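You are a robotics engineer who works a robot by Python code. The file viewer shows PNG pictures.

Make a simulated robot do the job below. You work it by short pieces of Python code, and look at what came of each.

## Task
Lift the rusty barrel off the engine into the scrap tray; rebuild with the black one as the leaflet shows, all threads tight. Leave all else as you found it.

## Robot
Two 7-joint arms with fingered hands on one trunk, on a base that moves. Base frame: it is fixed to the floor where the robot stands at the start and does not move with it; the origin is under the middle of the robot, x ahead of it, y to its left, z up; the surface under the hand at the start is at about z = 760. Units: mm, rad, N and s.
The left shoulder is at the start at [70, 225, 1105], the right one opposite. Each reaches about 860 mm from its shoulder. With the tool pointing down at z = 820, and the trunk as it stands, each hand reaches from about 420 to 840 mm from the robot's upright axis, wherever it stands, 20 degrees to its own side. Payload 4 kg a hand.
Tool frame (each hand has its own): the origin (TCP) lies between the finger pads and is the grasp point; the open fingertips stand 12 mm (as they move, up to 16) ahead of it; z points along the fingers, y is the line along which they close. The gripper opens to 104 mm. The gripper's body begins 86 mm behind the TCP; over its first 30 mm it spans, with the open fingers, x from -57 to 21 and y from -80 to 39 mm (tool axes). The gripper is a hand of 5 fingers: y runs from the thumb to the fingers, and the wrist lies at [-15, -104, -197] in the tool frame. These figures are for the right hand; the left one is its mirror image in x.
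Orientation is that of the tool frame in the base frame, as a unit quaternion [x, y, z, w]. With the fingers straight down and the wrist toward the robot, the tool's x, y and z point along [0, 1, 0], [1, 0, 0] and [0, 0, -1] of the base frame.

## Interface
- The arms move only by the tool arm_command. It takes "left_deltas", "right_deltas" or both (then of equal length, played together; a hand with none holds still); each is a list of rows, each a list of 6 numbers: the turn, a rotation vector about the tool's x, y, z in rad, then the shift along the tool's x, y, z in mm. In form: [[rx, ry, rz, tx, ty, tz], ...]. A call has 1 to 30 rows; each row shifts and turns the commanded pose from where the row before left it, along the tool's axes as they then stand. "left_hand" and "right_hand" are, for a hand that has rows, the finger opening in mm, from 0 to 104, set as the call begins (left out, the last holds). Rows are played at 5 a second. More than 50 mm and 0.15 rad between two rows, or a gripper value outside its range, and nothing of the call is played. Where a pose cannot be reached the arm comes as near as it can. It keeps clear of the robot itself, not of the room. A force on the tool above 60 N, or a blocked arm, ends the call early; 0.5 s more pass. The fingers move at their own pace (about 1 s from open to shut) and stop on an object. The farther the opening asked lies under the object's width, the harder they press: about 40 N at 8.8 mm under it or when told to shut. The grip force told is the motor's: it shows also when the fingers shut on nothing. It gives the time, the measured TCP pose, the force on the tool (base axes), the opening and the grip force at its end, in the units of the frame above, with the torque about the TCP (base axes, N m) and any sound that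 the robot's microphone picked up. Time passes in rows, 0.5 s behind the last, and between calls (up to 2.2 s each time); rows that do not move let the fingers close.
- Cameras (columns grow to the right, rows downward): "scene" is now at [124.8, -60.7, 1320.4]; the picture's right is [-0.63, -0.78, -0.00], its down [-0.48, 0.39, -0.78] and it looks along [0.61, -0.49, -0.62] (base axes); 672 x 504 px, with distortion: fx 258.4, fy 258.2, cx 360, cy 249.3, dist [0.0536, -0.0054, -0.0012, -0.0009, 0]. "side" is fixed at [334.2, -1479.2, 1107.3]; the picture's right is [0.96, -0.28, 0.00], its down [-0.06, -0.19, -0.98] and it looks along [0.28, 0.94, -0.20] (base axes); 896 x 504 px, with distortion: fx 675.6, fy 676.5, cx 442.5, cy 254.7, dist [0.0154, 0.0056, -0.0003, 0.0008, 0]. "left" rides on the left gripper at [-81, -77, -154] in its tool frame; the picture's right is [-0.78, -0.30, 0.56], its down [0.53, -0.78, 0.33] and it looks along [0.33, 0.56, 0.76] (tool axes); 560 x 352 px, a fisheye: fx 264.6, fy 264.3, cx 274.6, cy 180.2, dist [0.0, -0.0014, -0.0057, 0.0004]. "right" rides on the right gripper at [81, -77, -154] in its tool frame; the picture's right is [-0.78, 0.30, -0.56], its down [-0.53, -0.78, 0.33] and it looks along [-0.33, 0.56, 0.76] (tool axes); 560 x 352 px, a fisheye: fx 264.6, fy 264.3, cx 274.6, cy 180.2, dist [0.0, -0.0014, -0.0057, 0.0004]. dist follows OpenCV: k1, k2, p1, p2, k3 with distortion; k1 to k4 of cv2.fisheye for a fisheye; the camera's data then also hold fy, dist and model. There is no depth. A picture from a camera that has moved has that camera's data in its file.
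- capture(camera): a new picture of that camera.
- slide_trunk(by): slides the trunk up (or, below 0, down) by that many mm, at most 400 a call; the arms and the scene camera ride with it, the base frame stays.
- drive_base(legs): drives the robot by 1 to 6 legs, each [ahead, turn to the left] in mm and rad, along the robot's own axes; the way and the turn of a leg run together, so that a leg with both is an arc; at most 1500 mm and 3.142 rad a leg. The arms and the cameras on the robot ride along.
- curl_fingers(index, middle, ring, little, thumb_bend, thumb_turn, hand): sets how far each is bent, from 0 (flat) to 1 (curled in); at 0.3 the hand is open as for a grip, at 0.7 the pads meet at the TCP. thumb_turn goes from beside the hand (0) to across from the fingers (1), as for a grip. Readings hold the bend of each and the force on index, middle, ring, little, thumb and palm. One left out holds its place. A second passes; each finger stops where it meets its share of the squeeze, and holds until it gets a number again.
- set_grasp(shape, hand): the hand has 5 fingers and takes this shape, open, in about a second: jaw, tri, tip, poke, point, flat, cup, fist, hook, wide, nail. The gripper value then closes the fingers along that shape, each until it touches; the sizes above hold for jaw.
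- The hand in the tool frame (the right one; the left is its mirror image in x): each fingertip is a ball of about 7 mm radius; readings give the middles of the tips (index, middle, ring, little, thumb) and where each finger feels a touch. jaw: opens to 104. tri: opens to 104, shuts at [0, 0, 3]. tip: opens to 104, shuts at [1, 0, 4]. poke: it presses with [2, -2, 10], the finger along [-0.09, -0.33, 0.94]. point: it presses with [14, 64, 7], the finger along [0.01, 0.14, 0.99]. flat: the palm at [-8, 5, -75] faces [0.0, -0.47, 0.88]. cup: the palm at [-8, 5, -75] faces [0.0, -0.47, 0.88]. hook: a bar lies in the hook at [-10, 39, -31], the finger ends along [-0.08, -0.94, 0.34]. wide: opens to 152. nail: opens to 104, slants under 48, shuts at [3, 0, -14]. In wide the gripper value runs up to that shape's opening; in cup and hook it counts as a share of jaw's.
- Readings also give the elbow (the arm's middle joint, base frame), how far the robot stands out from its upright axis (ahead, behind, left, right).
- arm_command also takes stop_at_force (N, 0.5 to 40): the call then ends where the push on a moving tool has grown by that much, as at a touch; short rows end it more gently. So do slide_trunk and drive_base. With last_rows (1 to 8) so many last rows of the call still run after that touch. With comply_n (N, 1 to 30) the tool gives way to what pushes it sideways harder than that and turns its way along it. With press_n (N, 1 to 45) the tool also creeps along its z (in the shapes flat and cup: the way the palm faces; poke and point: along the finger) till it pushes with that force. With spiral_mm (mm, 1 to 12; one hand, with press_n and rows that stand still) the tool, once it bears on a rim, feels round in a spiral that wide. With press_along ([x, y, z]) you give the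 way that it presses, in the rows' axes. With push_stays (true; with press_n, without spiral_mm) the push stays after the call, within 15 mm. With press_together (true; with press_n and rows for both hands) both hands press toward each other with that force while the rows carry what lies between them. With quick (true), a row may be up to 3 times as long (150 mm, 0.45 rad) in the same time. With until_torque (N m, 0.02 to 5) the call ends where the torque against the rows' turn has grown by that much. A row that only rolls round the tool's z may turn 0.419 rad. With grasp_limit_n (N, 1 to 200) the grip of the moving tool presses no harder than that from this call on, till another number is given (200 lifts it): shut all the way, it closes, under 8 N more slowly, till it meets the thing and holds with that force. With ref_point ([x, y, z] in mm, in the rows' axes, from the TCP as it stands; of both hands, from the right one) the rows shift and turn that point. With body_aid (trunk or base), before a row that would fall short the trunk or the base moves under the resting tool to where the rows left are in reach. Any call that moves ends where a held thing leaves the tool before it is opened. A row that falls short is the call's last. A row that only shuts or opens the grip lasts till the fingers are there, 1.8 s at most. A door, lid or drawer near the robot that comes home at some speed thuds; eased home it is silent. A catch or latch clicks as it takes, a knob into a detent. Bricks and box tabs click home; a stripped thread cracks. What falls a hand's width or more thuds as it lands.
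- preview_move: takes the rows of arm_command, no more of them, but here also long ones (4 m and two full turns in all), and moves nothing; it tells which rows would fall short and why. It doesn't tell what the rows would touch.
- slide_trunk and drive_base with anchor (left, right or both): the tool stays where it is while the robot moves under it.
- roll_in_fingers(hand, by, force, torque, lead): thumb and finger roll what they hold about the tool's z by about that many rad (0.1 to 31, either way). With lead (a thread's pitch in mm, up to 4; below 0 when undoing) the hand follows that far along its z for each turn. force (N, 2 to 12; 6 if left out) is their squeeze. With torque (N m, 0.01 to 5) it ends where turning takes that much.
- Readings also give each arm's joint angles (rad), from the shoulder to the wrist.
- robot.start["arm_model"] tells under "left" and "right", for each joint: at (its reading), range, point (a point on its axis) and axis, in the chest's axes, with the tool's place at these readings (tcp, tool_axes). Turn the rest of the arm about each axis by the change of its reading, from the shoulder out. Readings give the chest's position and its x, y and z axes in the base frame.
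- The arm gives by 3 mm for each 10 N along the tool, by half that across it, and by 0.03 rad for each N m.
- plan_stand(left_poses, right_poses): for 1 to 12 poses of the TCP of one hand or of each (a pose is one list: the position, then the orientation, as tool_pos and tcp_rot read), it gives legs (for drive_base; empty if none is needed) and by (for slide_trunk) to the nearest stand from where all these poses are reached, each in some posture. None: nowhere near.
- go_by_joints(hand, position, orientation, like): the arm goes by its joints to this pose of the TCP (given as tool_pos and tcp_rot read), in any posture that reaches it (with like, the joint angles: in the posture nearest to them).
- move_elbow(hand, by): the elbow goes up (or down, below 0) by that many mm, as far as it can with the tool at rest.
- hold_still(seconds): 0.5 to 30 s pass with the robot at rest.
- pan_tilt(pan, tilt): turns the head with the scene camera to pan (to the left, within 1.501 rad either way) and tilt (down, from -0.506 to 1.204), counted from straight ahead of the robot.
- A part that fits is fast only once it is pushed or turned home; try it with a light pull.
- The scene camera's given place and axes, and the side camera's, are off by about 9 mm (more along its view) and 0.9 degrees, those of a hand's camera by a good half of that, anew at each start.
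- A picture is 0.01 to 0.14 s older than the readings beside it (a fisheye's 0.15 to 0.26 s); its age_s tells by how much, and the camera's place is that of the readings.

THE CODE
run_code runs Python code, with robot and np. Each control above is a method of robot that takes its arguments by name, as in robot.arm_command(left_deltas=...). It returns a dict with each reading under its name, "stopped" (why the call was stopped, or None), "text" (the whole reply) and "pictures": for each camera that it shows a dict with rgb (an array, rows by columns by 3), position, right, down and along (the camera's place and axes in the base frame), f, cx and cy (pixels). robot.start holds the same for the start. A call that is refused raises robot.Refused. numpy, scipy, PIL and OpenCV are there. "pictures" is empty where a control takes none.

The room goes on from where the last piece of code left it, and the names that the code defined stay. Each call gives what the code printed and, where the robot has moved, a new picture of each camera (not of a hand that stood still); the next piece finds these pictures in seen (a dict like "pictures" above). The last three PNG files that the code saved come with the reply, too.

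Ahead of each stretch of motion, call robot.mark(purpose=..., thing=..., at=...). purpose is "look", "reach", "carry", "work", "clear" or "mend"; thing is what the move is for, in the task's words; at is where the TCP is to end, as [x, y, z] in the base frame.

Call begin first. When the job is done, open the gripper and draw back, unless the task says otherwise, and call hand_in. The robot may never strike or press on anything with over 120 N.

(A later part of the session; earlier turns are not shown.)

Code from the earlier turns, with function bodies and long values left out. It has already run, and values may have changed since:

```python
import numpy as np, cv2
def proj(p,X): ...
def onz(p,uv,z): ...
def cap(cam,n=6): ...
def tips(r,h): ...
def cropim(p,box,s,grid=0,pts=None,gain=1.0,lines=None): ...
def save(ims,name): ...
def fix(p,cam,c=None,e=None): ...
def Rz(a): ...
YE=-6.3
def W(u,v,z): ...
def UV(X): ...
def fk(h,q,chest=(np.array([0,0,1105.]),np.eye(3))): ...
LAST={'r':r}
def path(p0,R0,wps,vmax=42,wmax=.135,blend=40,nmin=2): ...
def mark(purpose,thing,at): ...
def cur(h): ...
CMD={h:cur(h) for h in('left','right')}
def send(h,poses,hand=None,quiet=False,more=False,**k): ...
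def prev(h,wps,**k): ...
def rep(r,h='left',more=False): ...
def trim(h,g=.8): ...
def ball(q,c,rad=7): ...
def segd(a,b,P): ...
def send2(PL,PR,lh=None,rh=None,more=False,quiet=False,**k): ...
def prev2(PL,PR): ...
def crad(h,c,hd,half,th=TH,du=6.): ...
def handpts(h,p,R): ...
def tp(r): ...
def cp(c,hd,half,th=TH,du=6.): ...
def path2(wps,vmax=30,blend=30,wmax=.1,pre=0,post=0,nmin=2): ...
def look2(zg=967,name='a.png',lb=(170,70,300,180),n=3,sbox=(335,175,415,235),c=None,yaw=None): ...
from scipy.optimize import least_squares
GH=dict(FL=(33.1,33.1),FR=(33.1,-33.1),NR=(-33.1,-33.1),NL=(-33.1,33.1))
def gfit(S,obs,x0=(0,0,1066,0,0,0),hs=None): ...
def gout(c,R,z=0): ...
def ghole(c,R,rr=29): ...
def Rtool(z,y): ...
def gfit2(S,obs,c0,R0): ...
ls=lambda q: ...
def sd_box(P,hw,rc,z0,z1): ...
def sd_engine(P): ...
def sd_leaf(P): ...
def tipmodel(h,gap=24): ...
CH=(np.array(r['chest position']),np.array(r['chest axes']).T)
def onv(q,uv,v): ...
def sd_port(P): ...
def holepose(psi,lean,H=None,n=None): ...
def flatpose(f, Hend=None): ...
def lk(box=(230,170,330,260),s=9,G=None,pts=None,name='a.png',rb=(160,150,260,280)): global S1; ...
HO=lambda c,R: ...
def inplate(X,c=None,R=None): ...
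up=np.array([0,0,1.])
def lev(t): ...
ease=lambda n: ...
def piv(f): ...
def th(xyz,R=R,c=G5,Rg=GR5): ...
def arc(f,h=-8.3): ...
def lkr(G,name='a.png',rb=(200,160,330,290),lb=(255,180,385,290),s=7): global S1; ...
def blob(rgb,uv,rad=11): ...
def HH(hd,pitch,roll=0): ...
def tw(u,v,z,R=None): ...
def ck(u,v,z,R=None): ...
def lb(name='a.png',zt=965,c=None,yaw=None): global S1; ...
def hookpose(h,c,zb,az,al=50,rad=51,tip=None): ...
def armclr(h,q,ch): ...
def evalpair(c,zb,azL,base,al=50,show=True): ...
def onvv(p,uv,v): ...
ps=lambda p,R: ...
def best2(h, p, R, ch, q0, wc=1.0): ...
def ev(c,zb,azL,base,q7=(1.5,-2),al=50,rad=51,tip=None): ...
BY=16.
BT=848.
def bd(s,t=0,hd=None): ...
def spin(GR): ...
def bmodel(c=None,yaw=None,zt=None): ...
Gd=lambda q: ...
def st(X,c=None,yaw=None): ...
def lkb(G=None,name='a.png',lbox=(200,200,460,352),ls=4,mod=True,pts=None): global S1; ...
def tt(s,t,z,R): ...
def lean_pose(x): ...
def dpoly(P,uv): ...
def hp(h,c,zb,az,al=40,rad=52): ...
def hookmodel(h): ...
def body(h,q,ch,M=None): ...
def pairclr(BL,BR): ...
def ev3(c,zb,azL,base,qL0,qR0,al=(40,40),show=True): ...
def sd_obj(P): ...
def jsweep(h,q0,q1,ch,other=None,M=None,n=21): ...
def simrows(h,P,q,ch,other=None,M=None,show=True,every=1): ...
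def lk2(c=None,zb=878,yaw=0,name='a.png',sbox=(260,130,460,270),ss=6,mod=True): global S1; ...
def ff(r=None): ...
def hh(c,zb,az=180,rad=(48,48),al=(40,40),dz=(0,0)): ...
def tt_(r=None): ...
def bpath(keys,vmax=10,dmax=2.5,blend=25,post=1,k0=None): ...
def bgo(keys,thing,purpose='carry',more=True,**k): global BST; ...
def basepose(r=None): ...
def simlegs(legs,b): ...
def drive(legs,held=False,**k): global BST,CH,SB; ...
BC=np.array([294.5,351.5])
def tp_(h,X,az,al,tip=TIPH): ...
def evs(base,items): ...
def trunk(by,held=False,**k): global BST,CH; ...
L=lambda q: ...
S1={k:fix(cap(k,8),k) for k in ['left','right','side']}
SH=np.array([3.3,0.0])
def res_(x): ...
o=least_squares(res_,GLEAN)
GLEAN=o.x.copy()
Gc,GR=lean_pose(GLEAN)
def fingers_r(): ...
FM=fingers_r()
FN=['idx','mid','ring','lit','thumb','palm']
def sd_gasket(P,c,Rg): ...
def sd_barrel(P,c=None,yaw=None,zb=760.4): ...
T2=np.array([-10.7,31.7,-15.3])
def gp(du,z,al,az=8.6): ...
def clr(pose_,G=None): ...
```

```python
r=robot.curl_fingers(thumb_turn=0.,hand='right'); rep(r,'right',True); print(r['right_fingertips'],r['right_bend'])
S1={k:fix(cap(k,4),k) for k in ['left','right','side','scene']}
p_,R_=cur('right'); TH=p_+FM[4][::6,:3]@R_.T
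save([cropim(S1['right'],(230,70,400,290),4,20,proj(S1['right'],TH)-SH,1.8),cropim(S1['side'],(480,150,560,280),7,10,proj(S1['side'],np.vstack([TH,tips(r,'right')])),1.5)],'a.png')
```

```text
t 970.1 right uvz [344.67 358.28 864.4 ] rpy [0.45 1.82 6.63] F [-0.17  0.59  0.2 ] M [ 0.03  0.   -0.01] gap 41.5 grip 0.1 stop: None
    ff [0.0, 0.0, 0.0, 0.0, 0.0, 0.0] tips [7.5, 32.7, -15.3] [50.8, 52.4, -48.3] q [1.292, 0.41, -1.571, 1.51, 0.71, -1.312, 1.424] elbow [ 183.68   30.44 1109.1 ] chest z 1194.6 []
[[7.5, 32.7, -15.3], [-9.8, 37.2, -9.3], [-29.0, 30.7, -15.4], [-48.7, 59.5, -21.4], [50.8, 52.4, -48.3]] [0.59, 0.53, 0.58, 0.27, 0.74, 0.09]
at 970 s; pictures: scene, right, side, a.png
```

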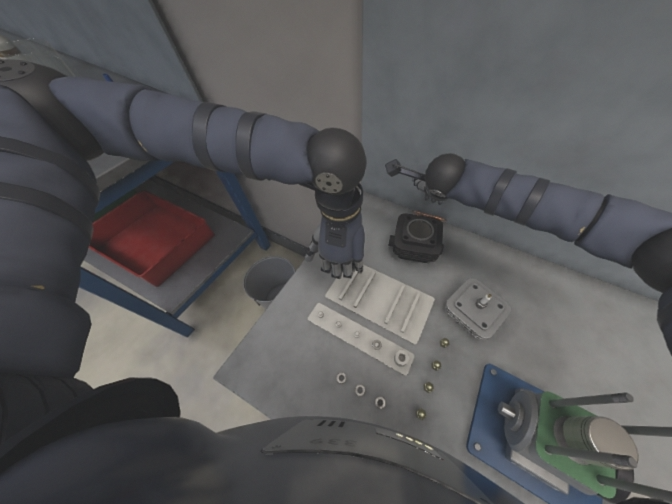

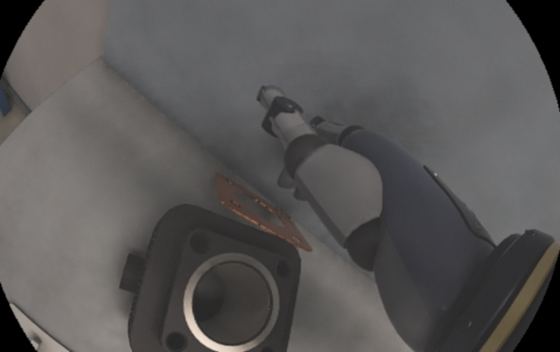

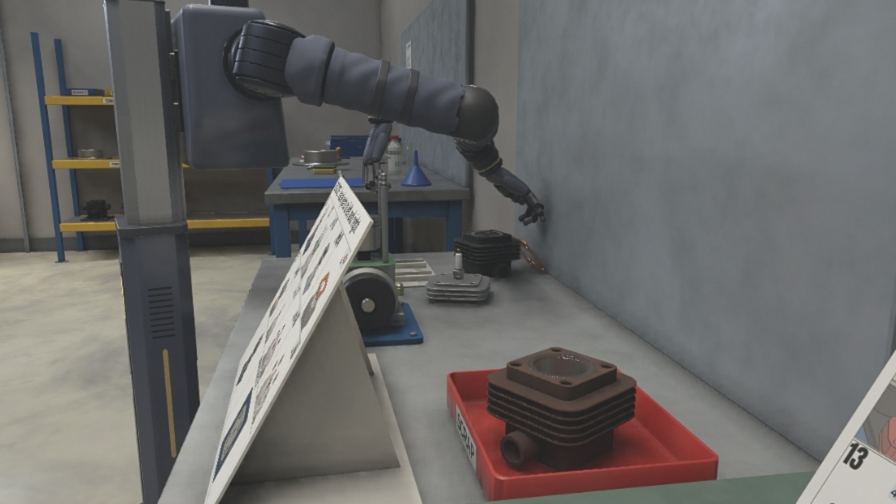

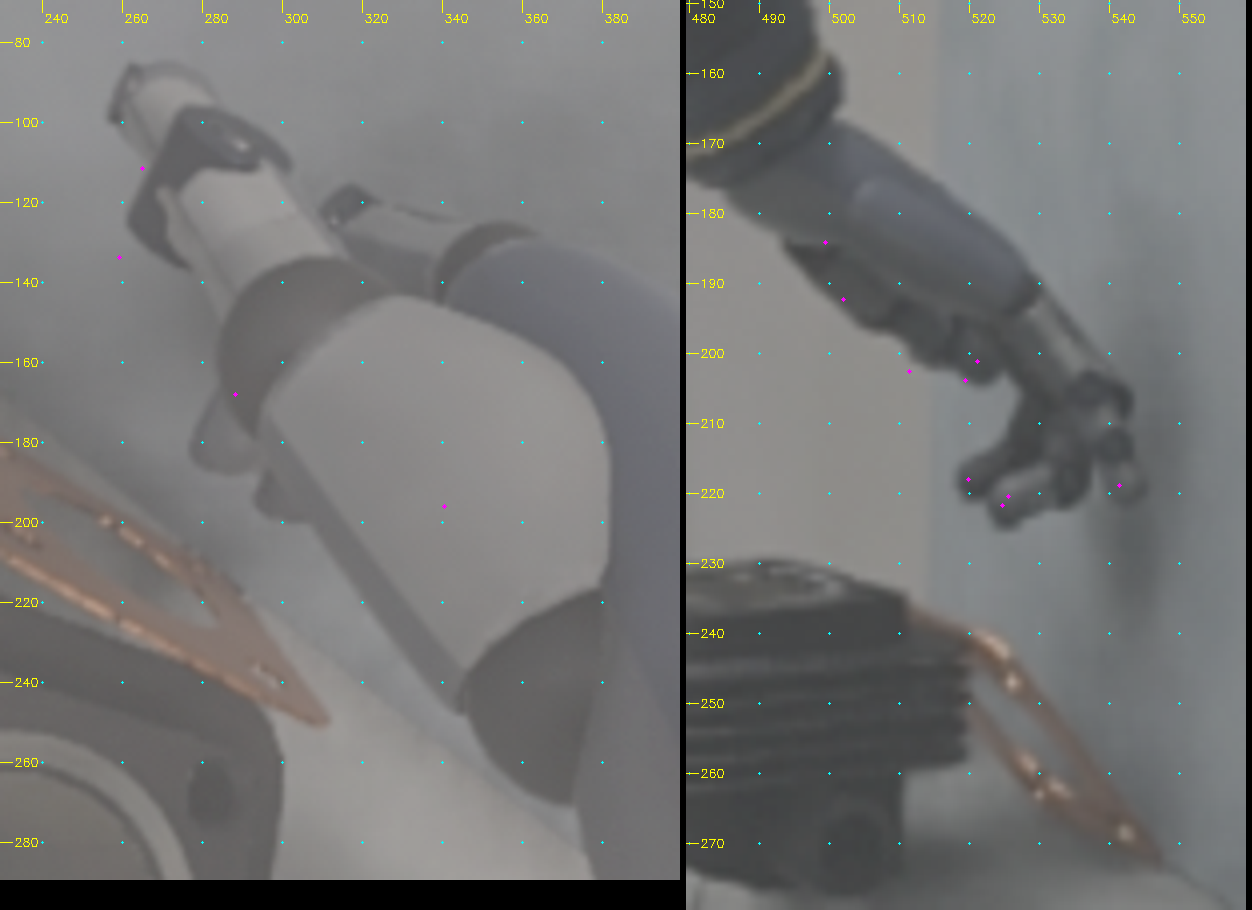

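```python
wp=[gp(-6,840,-6),gp(-3,822,-8),gp(-3,813,-8),gp(-5,806,-5),gp(-9,802.5,2),gp(-15,801,10),gp(-17,803,16)]
PR=path(*CMD['right'],wp,vmax=7,wmax=.06,blend=3); PR+=[PR[-1]]; print(len(PR))
mark('reach','copper head gasket',PR[-1][0]); r=send('right',PR,more=True,stop_at_force=3.5)
def lkg(G=None,rb=(200,110,380,290),sb=(480,170,560,285)):
    global S1
    S1={k:fix(cap(k,4),k) for k in ['left','right','side','scene']}; T=tips(LAST['r'],'right')
    Lg=lambda q:None if G is None else [proj(q,gout(*G)),proj(q,ghole(*G))]
    save([cropim(S1['right'],rb,5,10,proj(S1['right'],T),2.0,Lg(S1['right'])),cropim(S1['side'],sb,7,10,None,1.6)],'a.png')
    print([list(st(t)) for t in T[:4]])
lkg((Gc,GR))
```

```text
20
t 973.9 right uvz [356.73 354.78 795.4 ] rpy [-0.71 -8.24  8.06] F [-7.03 -0.07 -0.7 ] M [ 0.1  -0.08 -0.34] gap 41.5 grip 3.4 stop: stopped in row 12 (right hand): the force on the tool changed by as much as was asked; the commanded pose now 
    ff [0.0, 0.0, 0.0, 6.7, 0.1, 0.0] tips [7.5, 32.7, -15.3] [50.8, 52.4, -48.3] q [1.152, 0.393, -1.658, 1.452, 0.372, -1.178, 1.585] elbow [ 169.08   32.35 1068.9 ] chest z 1196.3 ['f: [1.571, -0.873]']
[[91.6, -10.8, -32.7], [93.3, -28.7, -37.3], [84.6, -46.7, -33.0], [109.2, -70.1, -23.0]]
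at 974 s; pictures: scene, right, side, a.png
```

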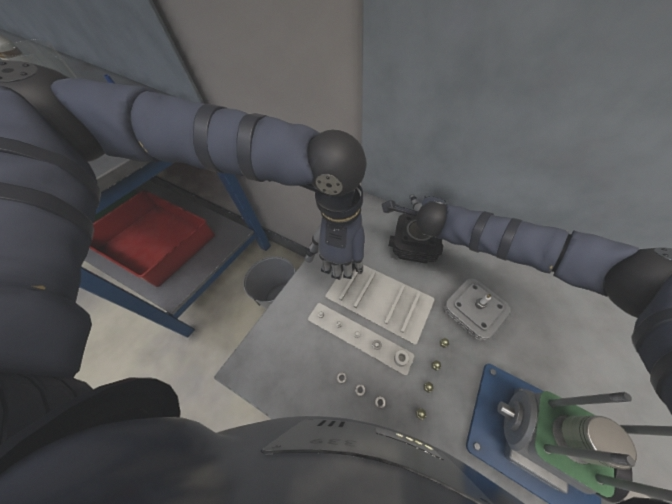

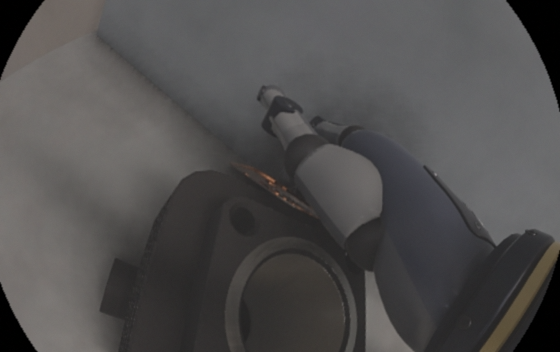

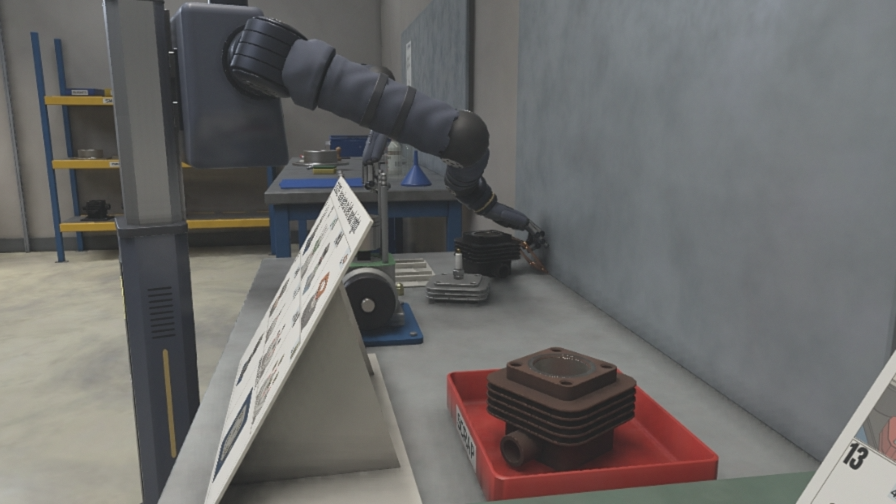

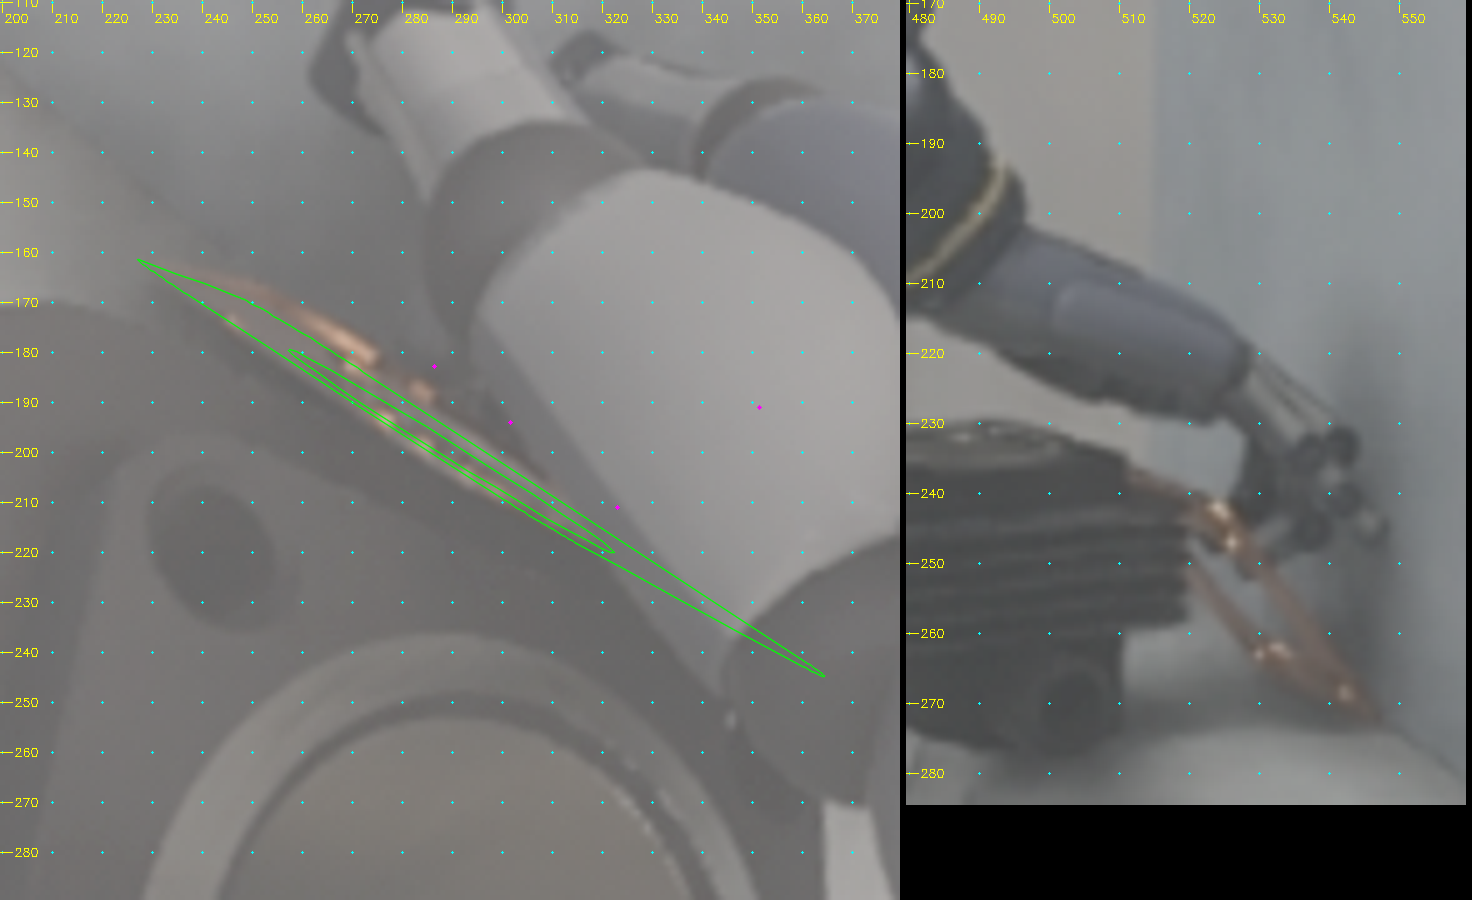

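```python
GLEAN[0]-=1.5; Gc,GR=lean_pose(GLEAN)
ks=[(-5,813,-9),(-6,808,-8),(-8.5,804,-3),(-12,801.5,4),(-16,801,10),(-17,803,15)]
for k in ks: print(k,clr(gp(*k)))
PR=path(*CMD['right'],[gp(*k) for k in ks],vmax=4,wmax=.05,blend=2); PR+=[PR[-1]]; print(len(PR))
r=send('right',PR,more=True,stop_at_force=4)
lkg((Gc,GR))
```

```text
(-5, 813, -9)  gas -0.5(ring) bar 2.8(thumb) wall 7.6(lit) bench 40.5(mid)
(-6, 808, -8)  gas 0.6(ring) bar -0.9(thumb) wall 8.4(lit) bench 35.4(mid)
(-8.5, 804, -3)  gas -0.2(thumb) bar -0.1(thumb) wall 8.1(mid) bench 30.9(mid)
(-12, 801.5, 4)  gas -0.4(thumb) bar 2.6(thumb) wall 8.2(mid) bench 27.7(mid)
(-16, 801, 10)  gas -0.0(thumb) bar 4.1(thumb) wall 9.6(mid) bench 26.7(mid)
(-17, 803, 15)  gas 1.9(idx) bar 3.8(ring) wall 8.8(mid) bench 27.8(mid)
13
t 976.6 right uvz [337.75 356.31 798.  ] rpy [ 1.68 15.28  9.22] F [-0.6   0.84  0.3 ] M [-0.08 -0.01 -0.03] gap 41.5 grip 0.0 stop: None
    ff [0.1, 0.0, 0.1, 0.1, 0.0, 0.0] tips [7.5, 32.7, -15.3] [50.8, 52.4, -48.3] q [1.213, 0.337, -1.564, 1.25, 0.922, -1.201, 1.192] elbow [ 176.61   52.49 1084.8 ] chest z 1196.6 ['f: [1.222, -1.571]']
[[79.1, -4.2, -43.9], [78.9, -21.8, -49.7], [72.8, -40.2, -43.3], [101.5, -64.8, -45.7]]
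at 977 s; pictures: scene, right, side, a.png
```

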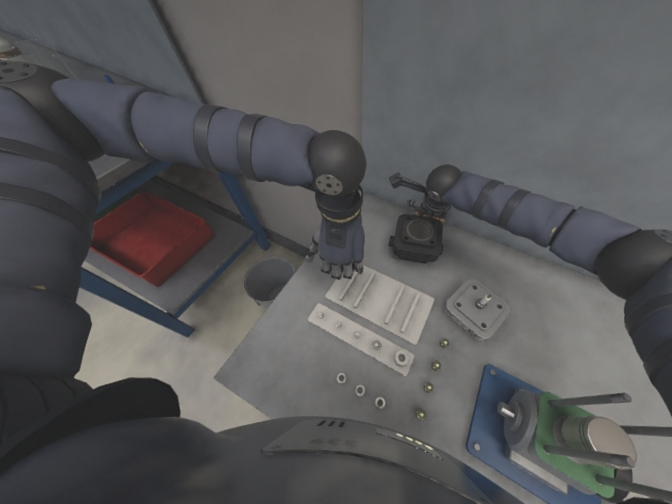

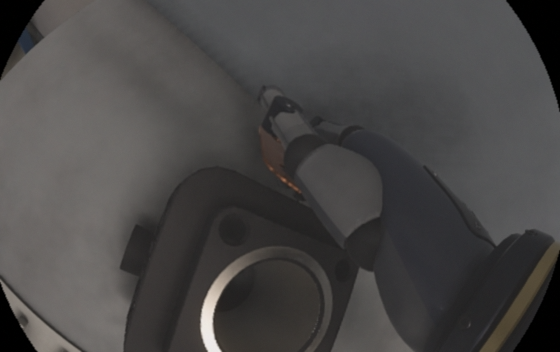

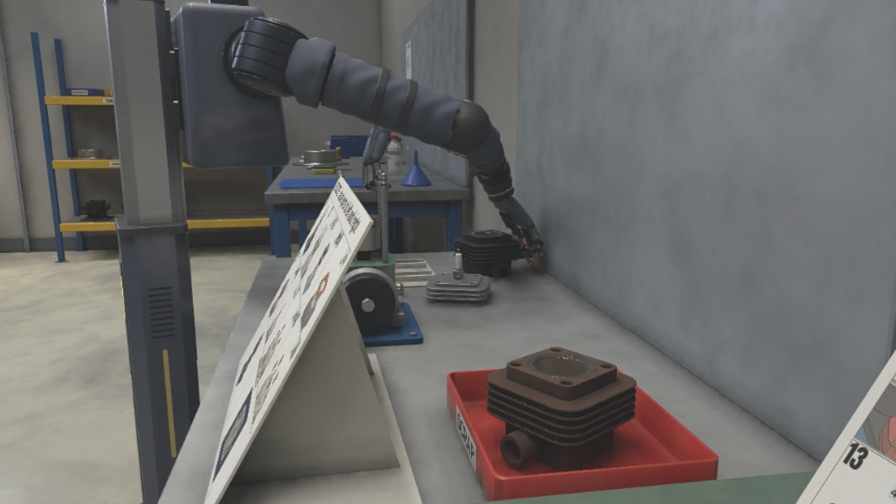

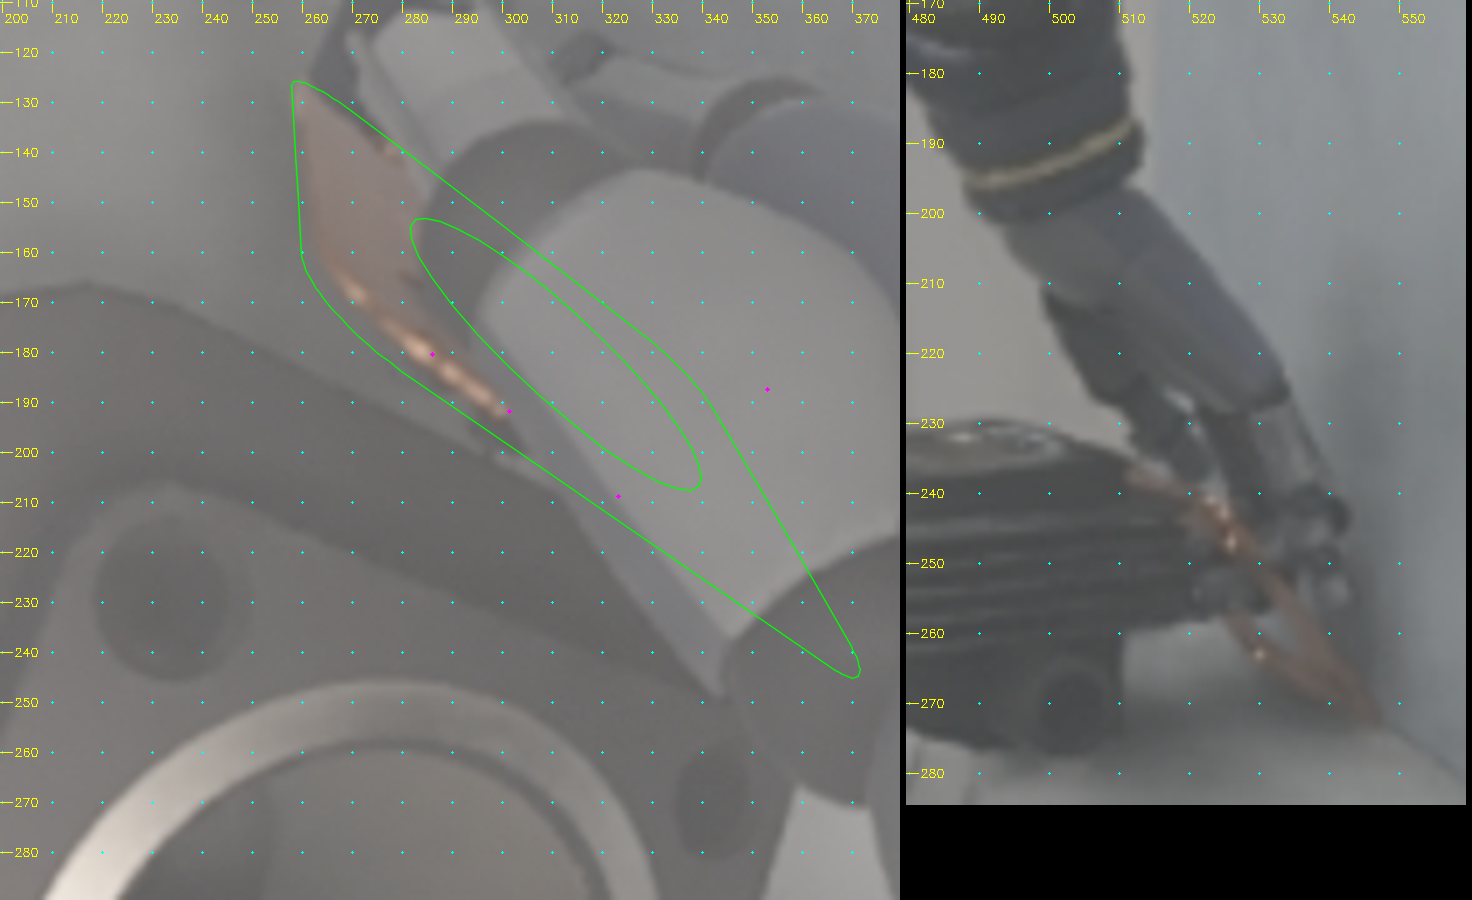

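```python
ks=[(-19,808,21),(-20,818,26),(-21,845,28)]
PR=path(*CMD['right'],[gp(*k) for k in ks],vmax=4,wmax=.04,blend=3); PR+=[PR[-1]]*2; print(len(PR))
mark('carry','copper head gasket',PR[-1][0]); r=send('right',PR,more=True,stop_at_force=5)
lkg(None)
```

```text
17
t 980.2 right uvz [333.29 354.81 848.2 ] rpy [ 3.29 27.64  9.7 ] F [ 0.14  0.52 -0.6 ] M [0.02 0.05 0.02] gap 41.5 grip 0.3 stop: None
    ff [0.5, 0.1, 0.5, 0.0, 0.1, 0.0] tips [7.5, 32.7, -15.3] [50.8, 52.4, -48.3] q [1.281, 0.286, -1.459, 1.103, 1.178, -1.381, 0.979] elbow [ 183.63   73.69 1107.5 ] chest z 1196.6 ['f: [0.873, -1.396]']
[[74.9, -4.5, -1.5], [73.4, -22.0, -7.6], [68.7, -40.5, -0.5], [96.4, -64.8, -8.4]]
at 983 s; pictures: scene, right, side, a.png
```

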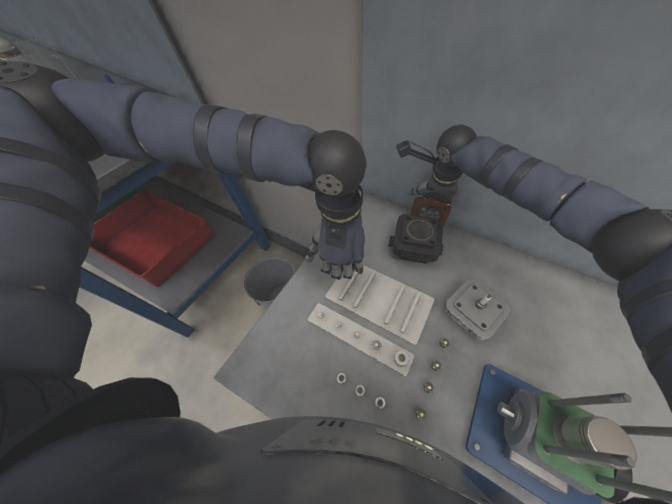

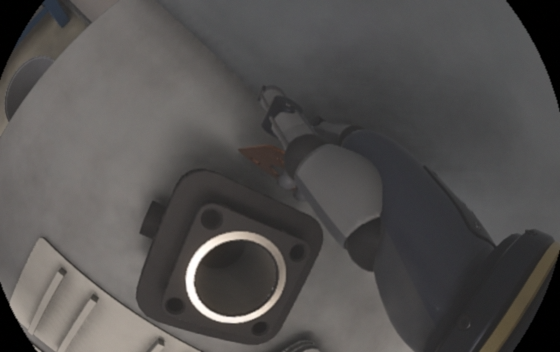

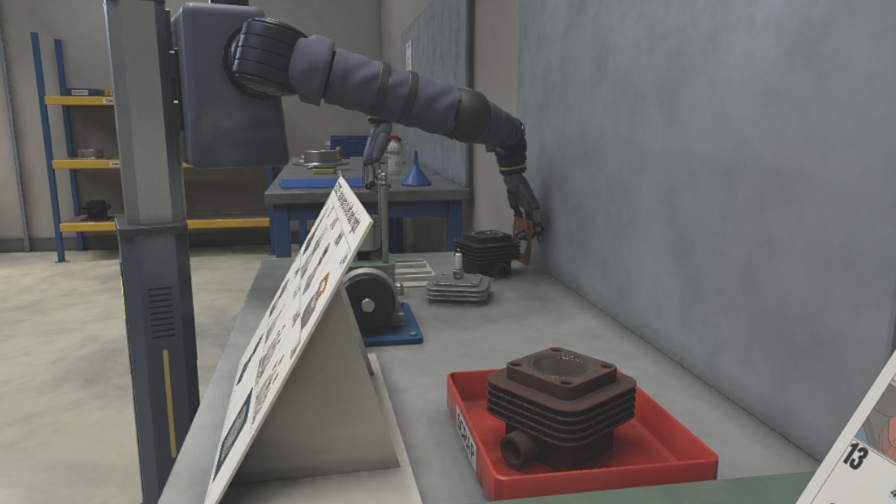

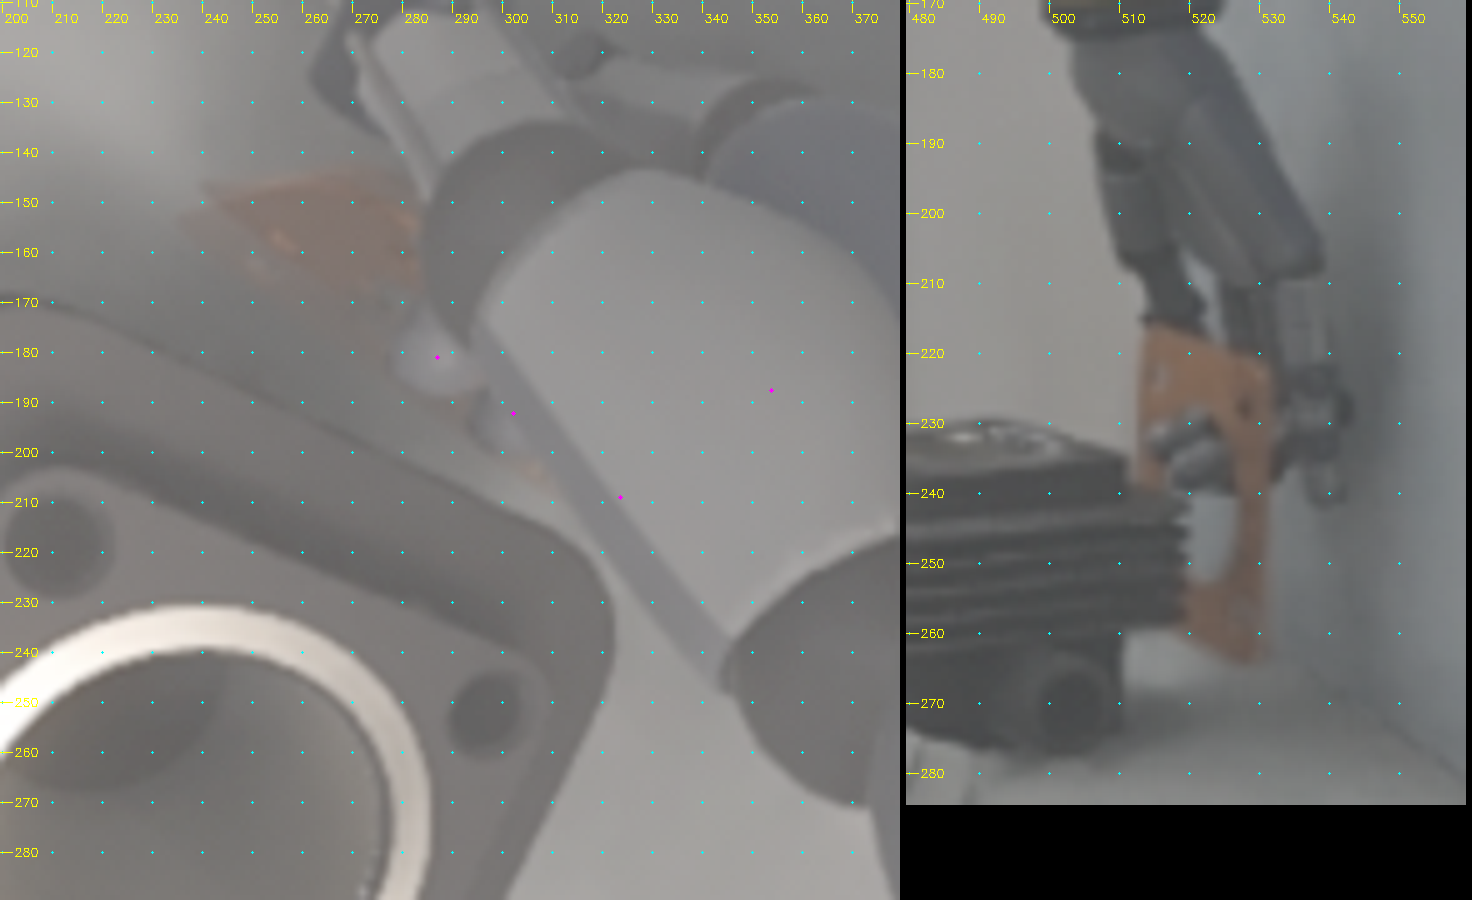

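```python
def bt(s,t,z,al,az=None): return tp_('right',(*bd(s,t),BT+z),BY if az is None else az,al,T2)
def arcp(th,al,rad=51.5):
    A=np.array([43-rad*np.cos(np.radians(th)),rad*np.sin(np.radians(th))]); e=np.radians(al-15)
    return bt(A[0]-14*np.cos(e),0,A[1]+14*np.sin(e),al)
wp1=[bt(62,-16,40,27,11),bt(42,-2,57,25,15.5),arcp(85,24),arcp(60,10),arcp(42,-5)]
wp2=[arcp(28,-20),bt(-11,0,8,-38),bt(-9,0,3,-48)]
r=LAST['r']; P1_=path(*CMD['right'],wp1,vmax=7,wmax=.05,blend=8); P2_=path(*wp1[-1],wp2,vmax=4,wmax=.055,blend=5); print(len(P1_),len(P2_))
BLn=[body('left',r['left_joint angles'],CH)]
Q1=simrows('right',P1_,r['right_joint angles'],CH,BLn); Q2=simrows('right',P2_,Q1[-1],CH,BLn); print(UV(fk('right',Q2[-1],CH)[2][3]),UV(fk('right',Q2[-1],CH)[2][5]))
for w_ in wp1+wp2: print(st(w_[0]+w_[1]@T2),clr(w_))
prev('right',wp1+wp2,vmax=14,wmax=.11,blend=5)
```

```text
25 16
right {'bench': (41, 0), 'black': (-7, 0), 'head': (150, 24), 'wall': (10, 0), 'engine': (54, 24), 'leaf': (154, 24), 'other': (55, 24)} err 0.0 margin 0.54 [ 1.22  0.51 -1.64  1.9   0.46 -1.4   1.57]
right {'bench': (47, 15), 'black': (-6, 15), 'head': (68, 15), 'wall': (102, 0), 'engine': (-1, 15), 'leaf': (136, 12), 'other': (10, 8)} err 0.0 margin 0.44 [ 0.97  0.41 -1.94  1.72 -0.61 -1.56  2.02]
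[ 139.67   16.75 1016.41] [ 69.43 282.44 871.61]
[ 62. -16.  40.]  gas 34.4(mid) bar 31.7(mid) wall 18.2(lit) bench 107.8(mid)
[42. -2. 57.]  gas 47.7(mid) bar 41.7(mid) wall 40.1(lit) bench 125.6(mid)
[24.7 -0.  53.5]  gas 46.7(mid) bar 35.4(mid) wall 57.6(lit) bench 122.5(mid)
[ 3.3 -0.  43.4]  gas 51.5(mid) bar 30.9(mid) wall 82.9(lit) bench 117.1(mid)
[-8.4 -0.  29.7]  gas 53.4(mid) bar 24.2(ring) wall 99.8(lit) bench 104.8(mid)
[-13.9  -0.   16.1]  gas 54.3(mid) bar 10.1(ring) wall 108.9(lit) bench 93.0(mid)
[-11.  -0.   8.]  gas 54.3(mid) bar 3.9(ring) wall 111.9(lit) bench 87.3(mid)
[-9. -0.  3.]  gas 54.1(mid) bar 2.1(ring) wall 114.0(lit) bench 82.9(ring)
20 every row is in reach
at 984 s; pictures: scene, side
```

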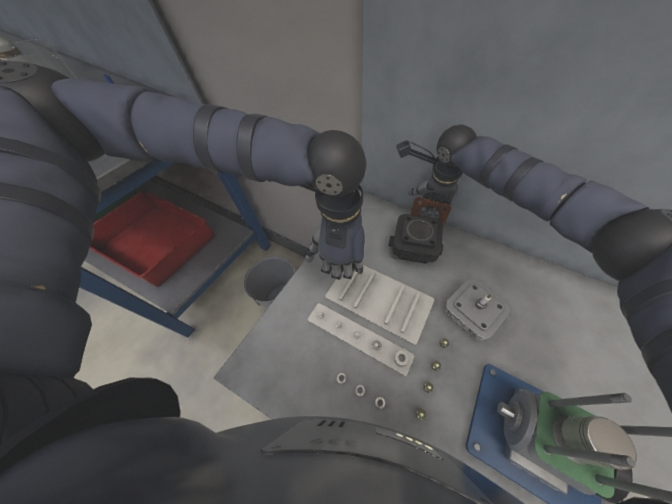

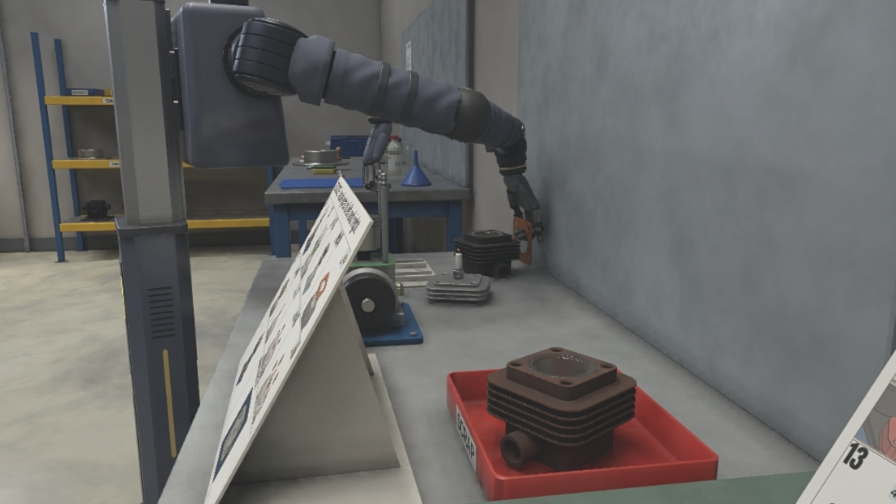

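```python
mark('carry','copper head gasket',CMD['right'][0]+58*up)
r=trunk(58.)
wp1=[bt(42,-2,57,25,15.5),arcp(85,24),arcp(60,10),arcp(42,-5)]
LW=tp_('left',(190,520,960),150,40)
PR=path(*CMD['right'],wp1,vmax=6,wmax=.05,blend=8); PR+=[PR[-1]]; PL=path(*CMD['left'],[LW],vmax=12,wmax=.06)
QL=simrows('left',PL,r['left_joint angles'],CH); BLs=[body('left',q,CH) for q in QL]
Q1=simrows('right',PR,r['right_joint angles'],CH,BLs); Q2=simrows('right',P2_,Q1[-1],CH,BLs[-1:]); print(len(PL),len(PR),UV(fk('right',Q2[-1],CH)[2][3]))
```

```text
t 985.0 left uvz [ 109.29  465.5  1019.  ] rpy [   5.29   39.6  -166.45] F [-0.39 -0.14 -0.9 ] M [-0.01  0.03  0.  ] gap 35.8 grip 0.0 stop: None
    ff [0.1, 0.0, 0.0, 0.0, 0.0, 0.0] tips [-8.0, 32.5, -16.9] [-49.3, 49.5, -41.8] q [1.616, 0.606, -1.672, 2.159, 1.508, -1.48, -1.684] elbow [ -51.18  724.25 1263.6 ] chest z 1253.4 []
t 985.0 right uvz [333.04 355.19 905.8 ] rpy [ 3.16 27.83  9.76] F [ 0.6   0.07 -1.1 ] M [ 0.01  0.08 -0.03] gap 41.5 grip 0.0 stop: None
    ff [0.6, 0.0, 0.6, 0.0, 0.1, 0.0] tips [7.5, 32.7, -15.3] [50.8, 52.4, -48.3] q [1.292, 0.288, -1.471, 1.103, 1.192, -1.381, 0.981] elbow [ 184.83   70.1  1167.  ] chest z 1253.4 []
left {'bench': (149, 13), 'black': (154, 13), 'head': (283, 1), 'wall': (173, 13), 'engine': (348, 0), 'leaf': (547, 0)} err 0.0 margin 0.14 [ 1.53  0.6  -1.72  1.7   1.5  -1.35 -2.86]
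right {'bench': (82, 19), 'black': (19, 19), 'head': (150, 20), 'wall': (12, 0), 'engine': (86, 20), 'leaf': (178, 20), 'other': (57, 14)} err 0.0 margin 0.63 [ 1.13  0.48 -1.7   1.81  0.35 -1.32  1.61]
right {'bench': (47, 15), 'black': (-6, 15), 'head': (78, 15), 'wall': (102, 0), 'engine': (12, 15), 'leaf': (155, 11), 'other': (66, 0)} err 0.0 margin 0.50 [ 0.87  0.35 -1.95  1.52 -0.69 -1.5   2.11]
14 22 [ 120.12   28.58 1043.3 ]
at 985 s; pictures: scene, right, left, side
```

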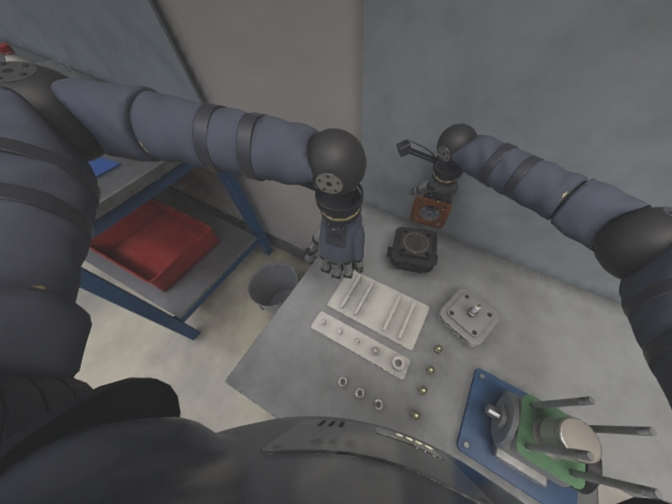

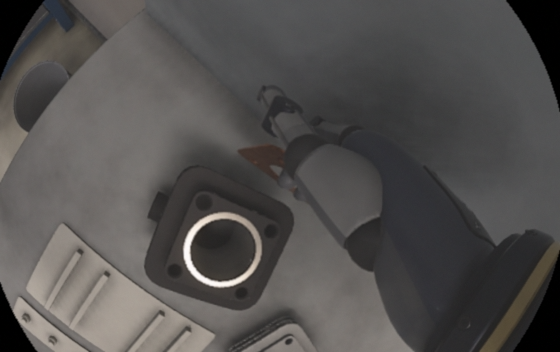

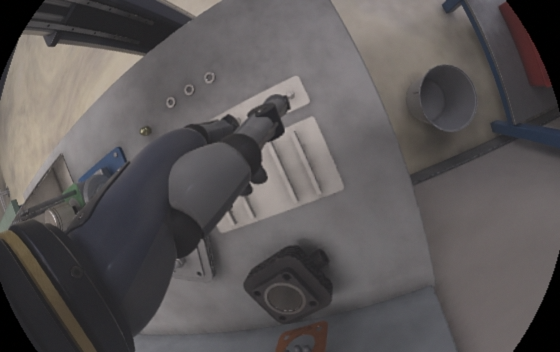

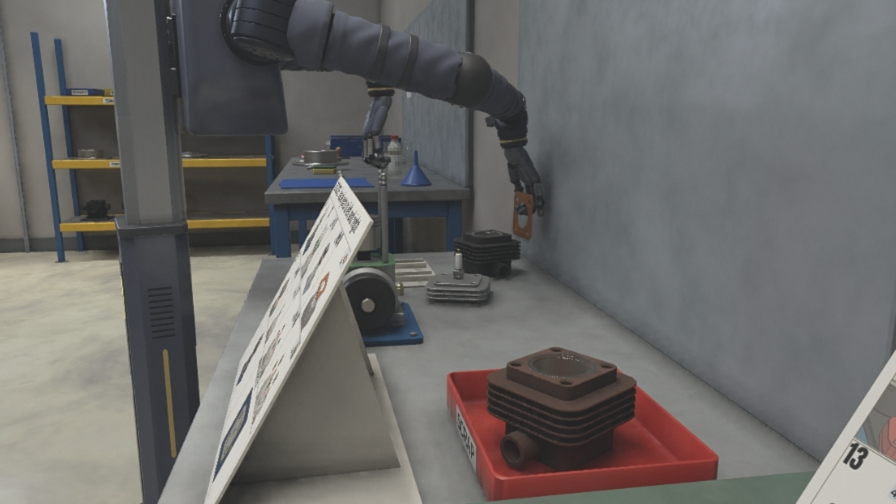

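```python
BLs=[body('left',r['left_joint angles'],CH)]
Q1=simrows('right',PR,r['right_joint angles'],CH,BLs); Q2=simrows('right',P2_,Q1[-1],CH,BLs)
mark('carry','copper head gasket',PR[-1][0]); r=send('right',PR,more=True)
lkg(None,rb=(180,130,380,352),sb=(450,170,540,265))
```

```text
right {'bench': (82, 19), 'black': (19, 19), 'head': (150, 20), 'wall': (12, 0), 'engine': (86, 20), 'leaf': (178, 20), 'other': (37, 20)} err 0.0 margin 0.63 [ 1.13  0.48 -1.7   1.81  0.35 -1.32  1.61]
right {'bench': (47, 15), 'black': (-6, 15), 'head': (78, 15), 'wall': (102, 0), 'engine': (12, 15), 'leaf': (155, 11), 'other': (30, 2)} err 0.0 margin 0.50 [ 0.87  0.35 -1.95  1.52 -0.69 -1.5   2.11]
t 989.8 right uvz [256.42 352.97 863.2 ] rpy [-0.92 -4.61 16.24] F [ 0.32  0.74 -0.4 ] M [ 0.01  0.02 -0.02] gap 41.5 grip 0.5 stop: None
    ff [0.4, 0.0, 0.5, 0.1, 0.0, 0.1] tips [7.5, 32.7, -15.3] [50.8, 52.4, -48.3] q [1.134, 0.475, -1.693, 1.799, 0.363, -1.316, 1.595] elbow [ 167.57    5.92 1122.3 ] chest z 1254.3 ['of: [1.92, -1.047]']
[[-4.9, 19.6, 33.1], [-1.0, 2.1, 28.4], [-6.8, -16.9, 33.3], [24.4, -38.3, 41.3]]
at 990 s; pictures: scene, right, side, a.png
```

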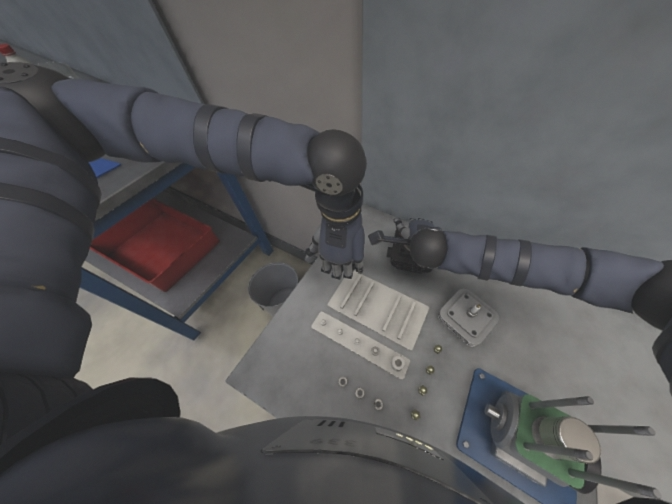

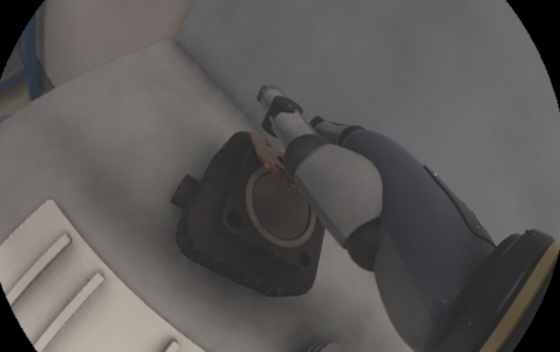

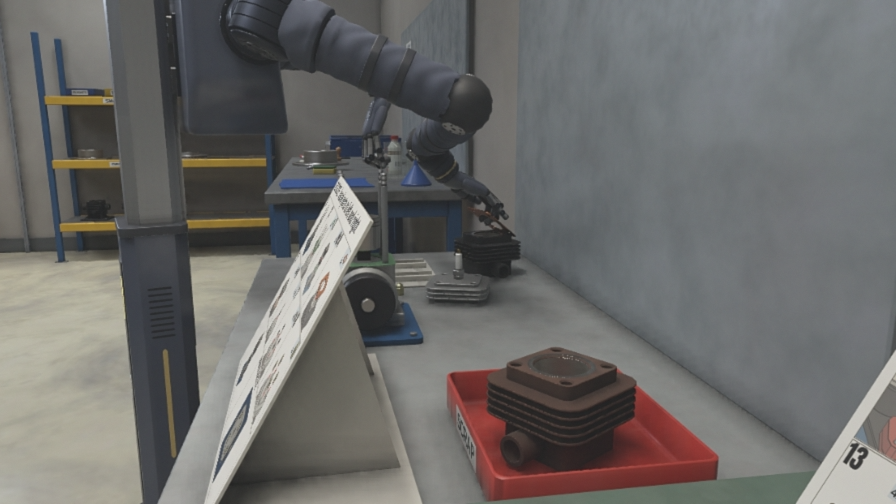

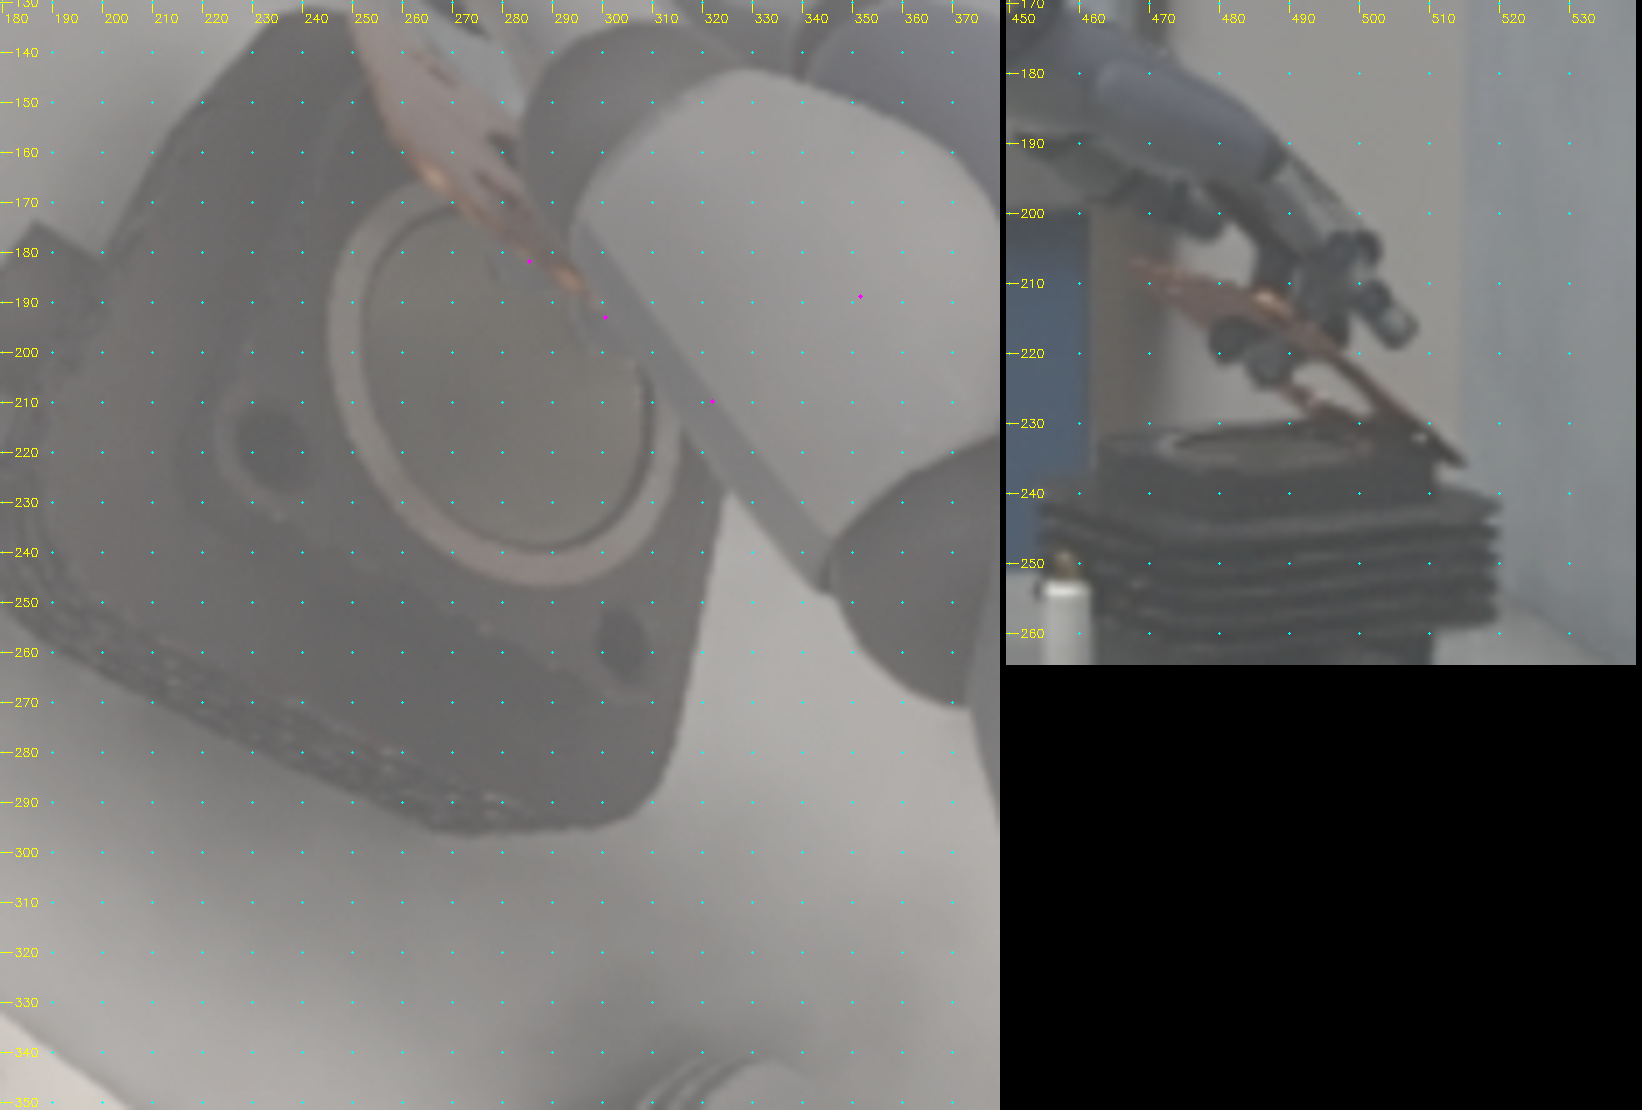

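```python
trim('right',1.)
wp2=[arcp(28,-18),bt(-12,0,9,-30),bt(-10,0,5,-38)]
PR=path(*CMD['right'],wp2,vmax=3.5,wmax=.05,blend=5); PR+=[PR[-1]]*2
Q2=simrows('right',PR,r['right_joint angles'],CH,BLs); print(len(PR))
mark('carry','copper head gasket',PR[-1][0]); r=send('right',PR,more=True,stop_at_force=6)
lkg(None,rb=(180,100,380,300),sb=(450,190,540,265))
```

```text
right {'bench': (58, 15), 'black': (-5, 15), 'head': (98, 15), 'wall': (100, 0), 'engine': (28, 15), 'leaf': (155, 14), 'other': (29, 4)} err 0.0 margin 0.57 [ 0.92  0.4  -1.9   1.65 -0.5  -1.44  2.  ]
18
t 993.6 right uvz [265.34 353.35 819.2 ] rpy [ -5.26 -37.61  18.05] F [-0.72  0.12 -0.3 ] M [-0.03 -0.    0.03] gap 41.5 grip 0.0 stop: None
    ff [0.1, 0.1, 0.0, 0.1, 0.0, 0.0] tips [7.5, 32.7, -15.3] [50.8, 52.4, -48.3] q [0.911, 0.405, -1.899, 1.648, -0.503, -1.435, 2.0] elbow [ 128.99   14.54 1057.  ] chest z 1254.1 ['of: [2.094, -1.92]']
[[-11.2, 17.5, 3.3], [-5.3, 0.0, 1.5], [-12.7, -19.0, 2.4], [9.0, -40.4, 26.1]]
at 994 s; pictures: scene, right, side, a.png
```

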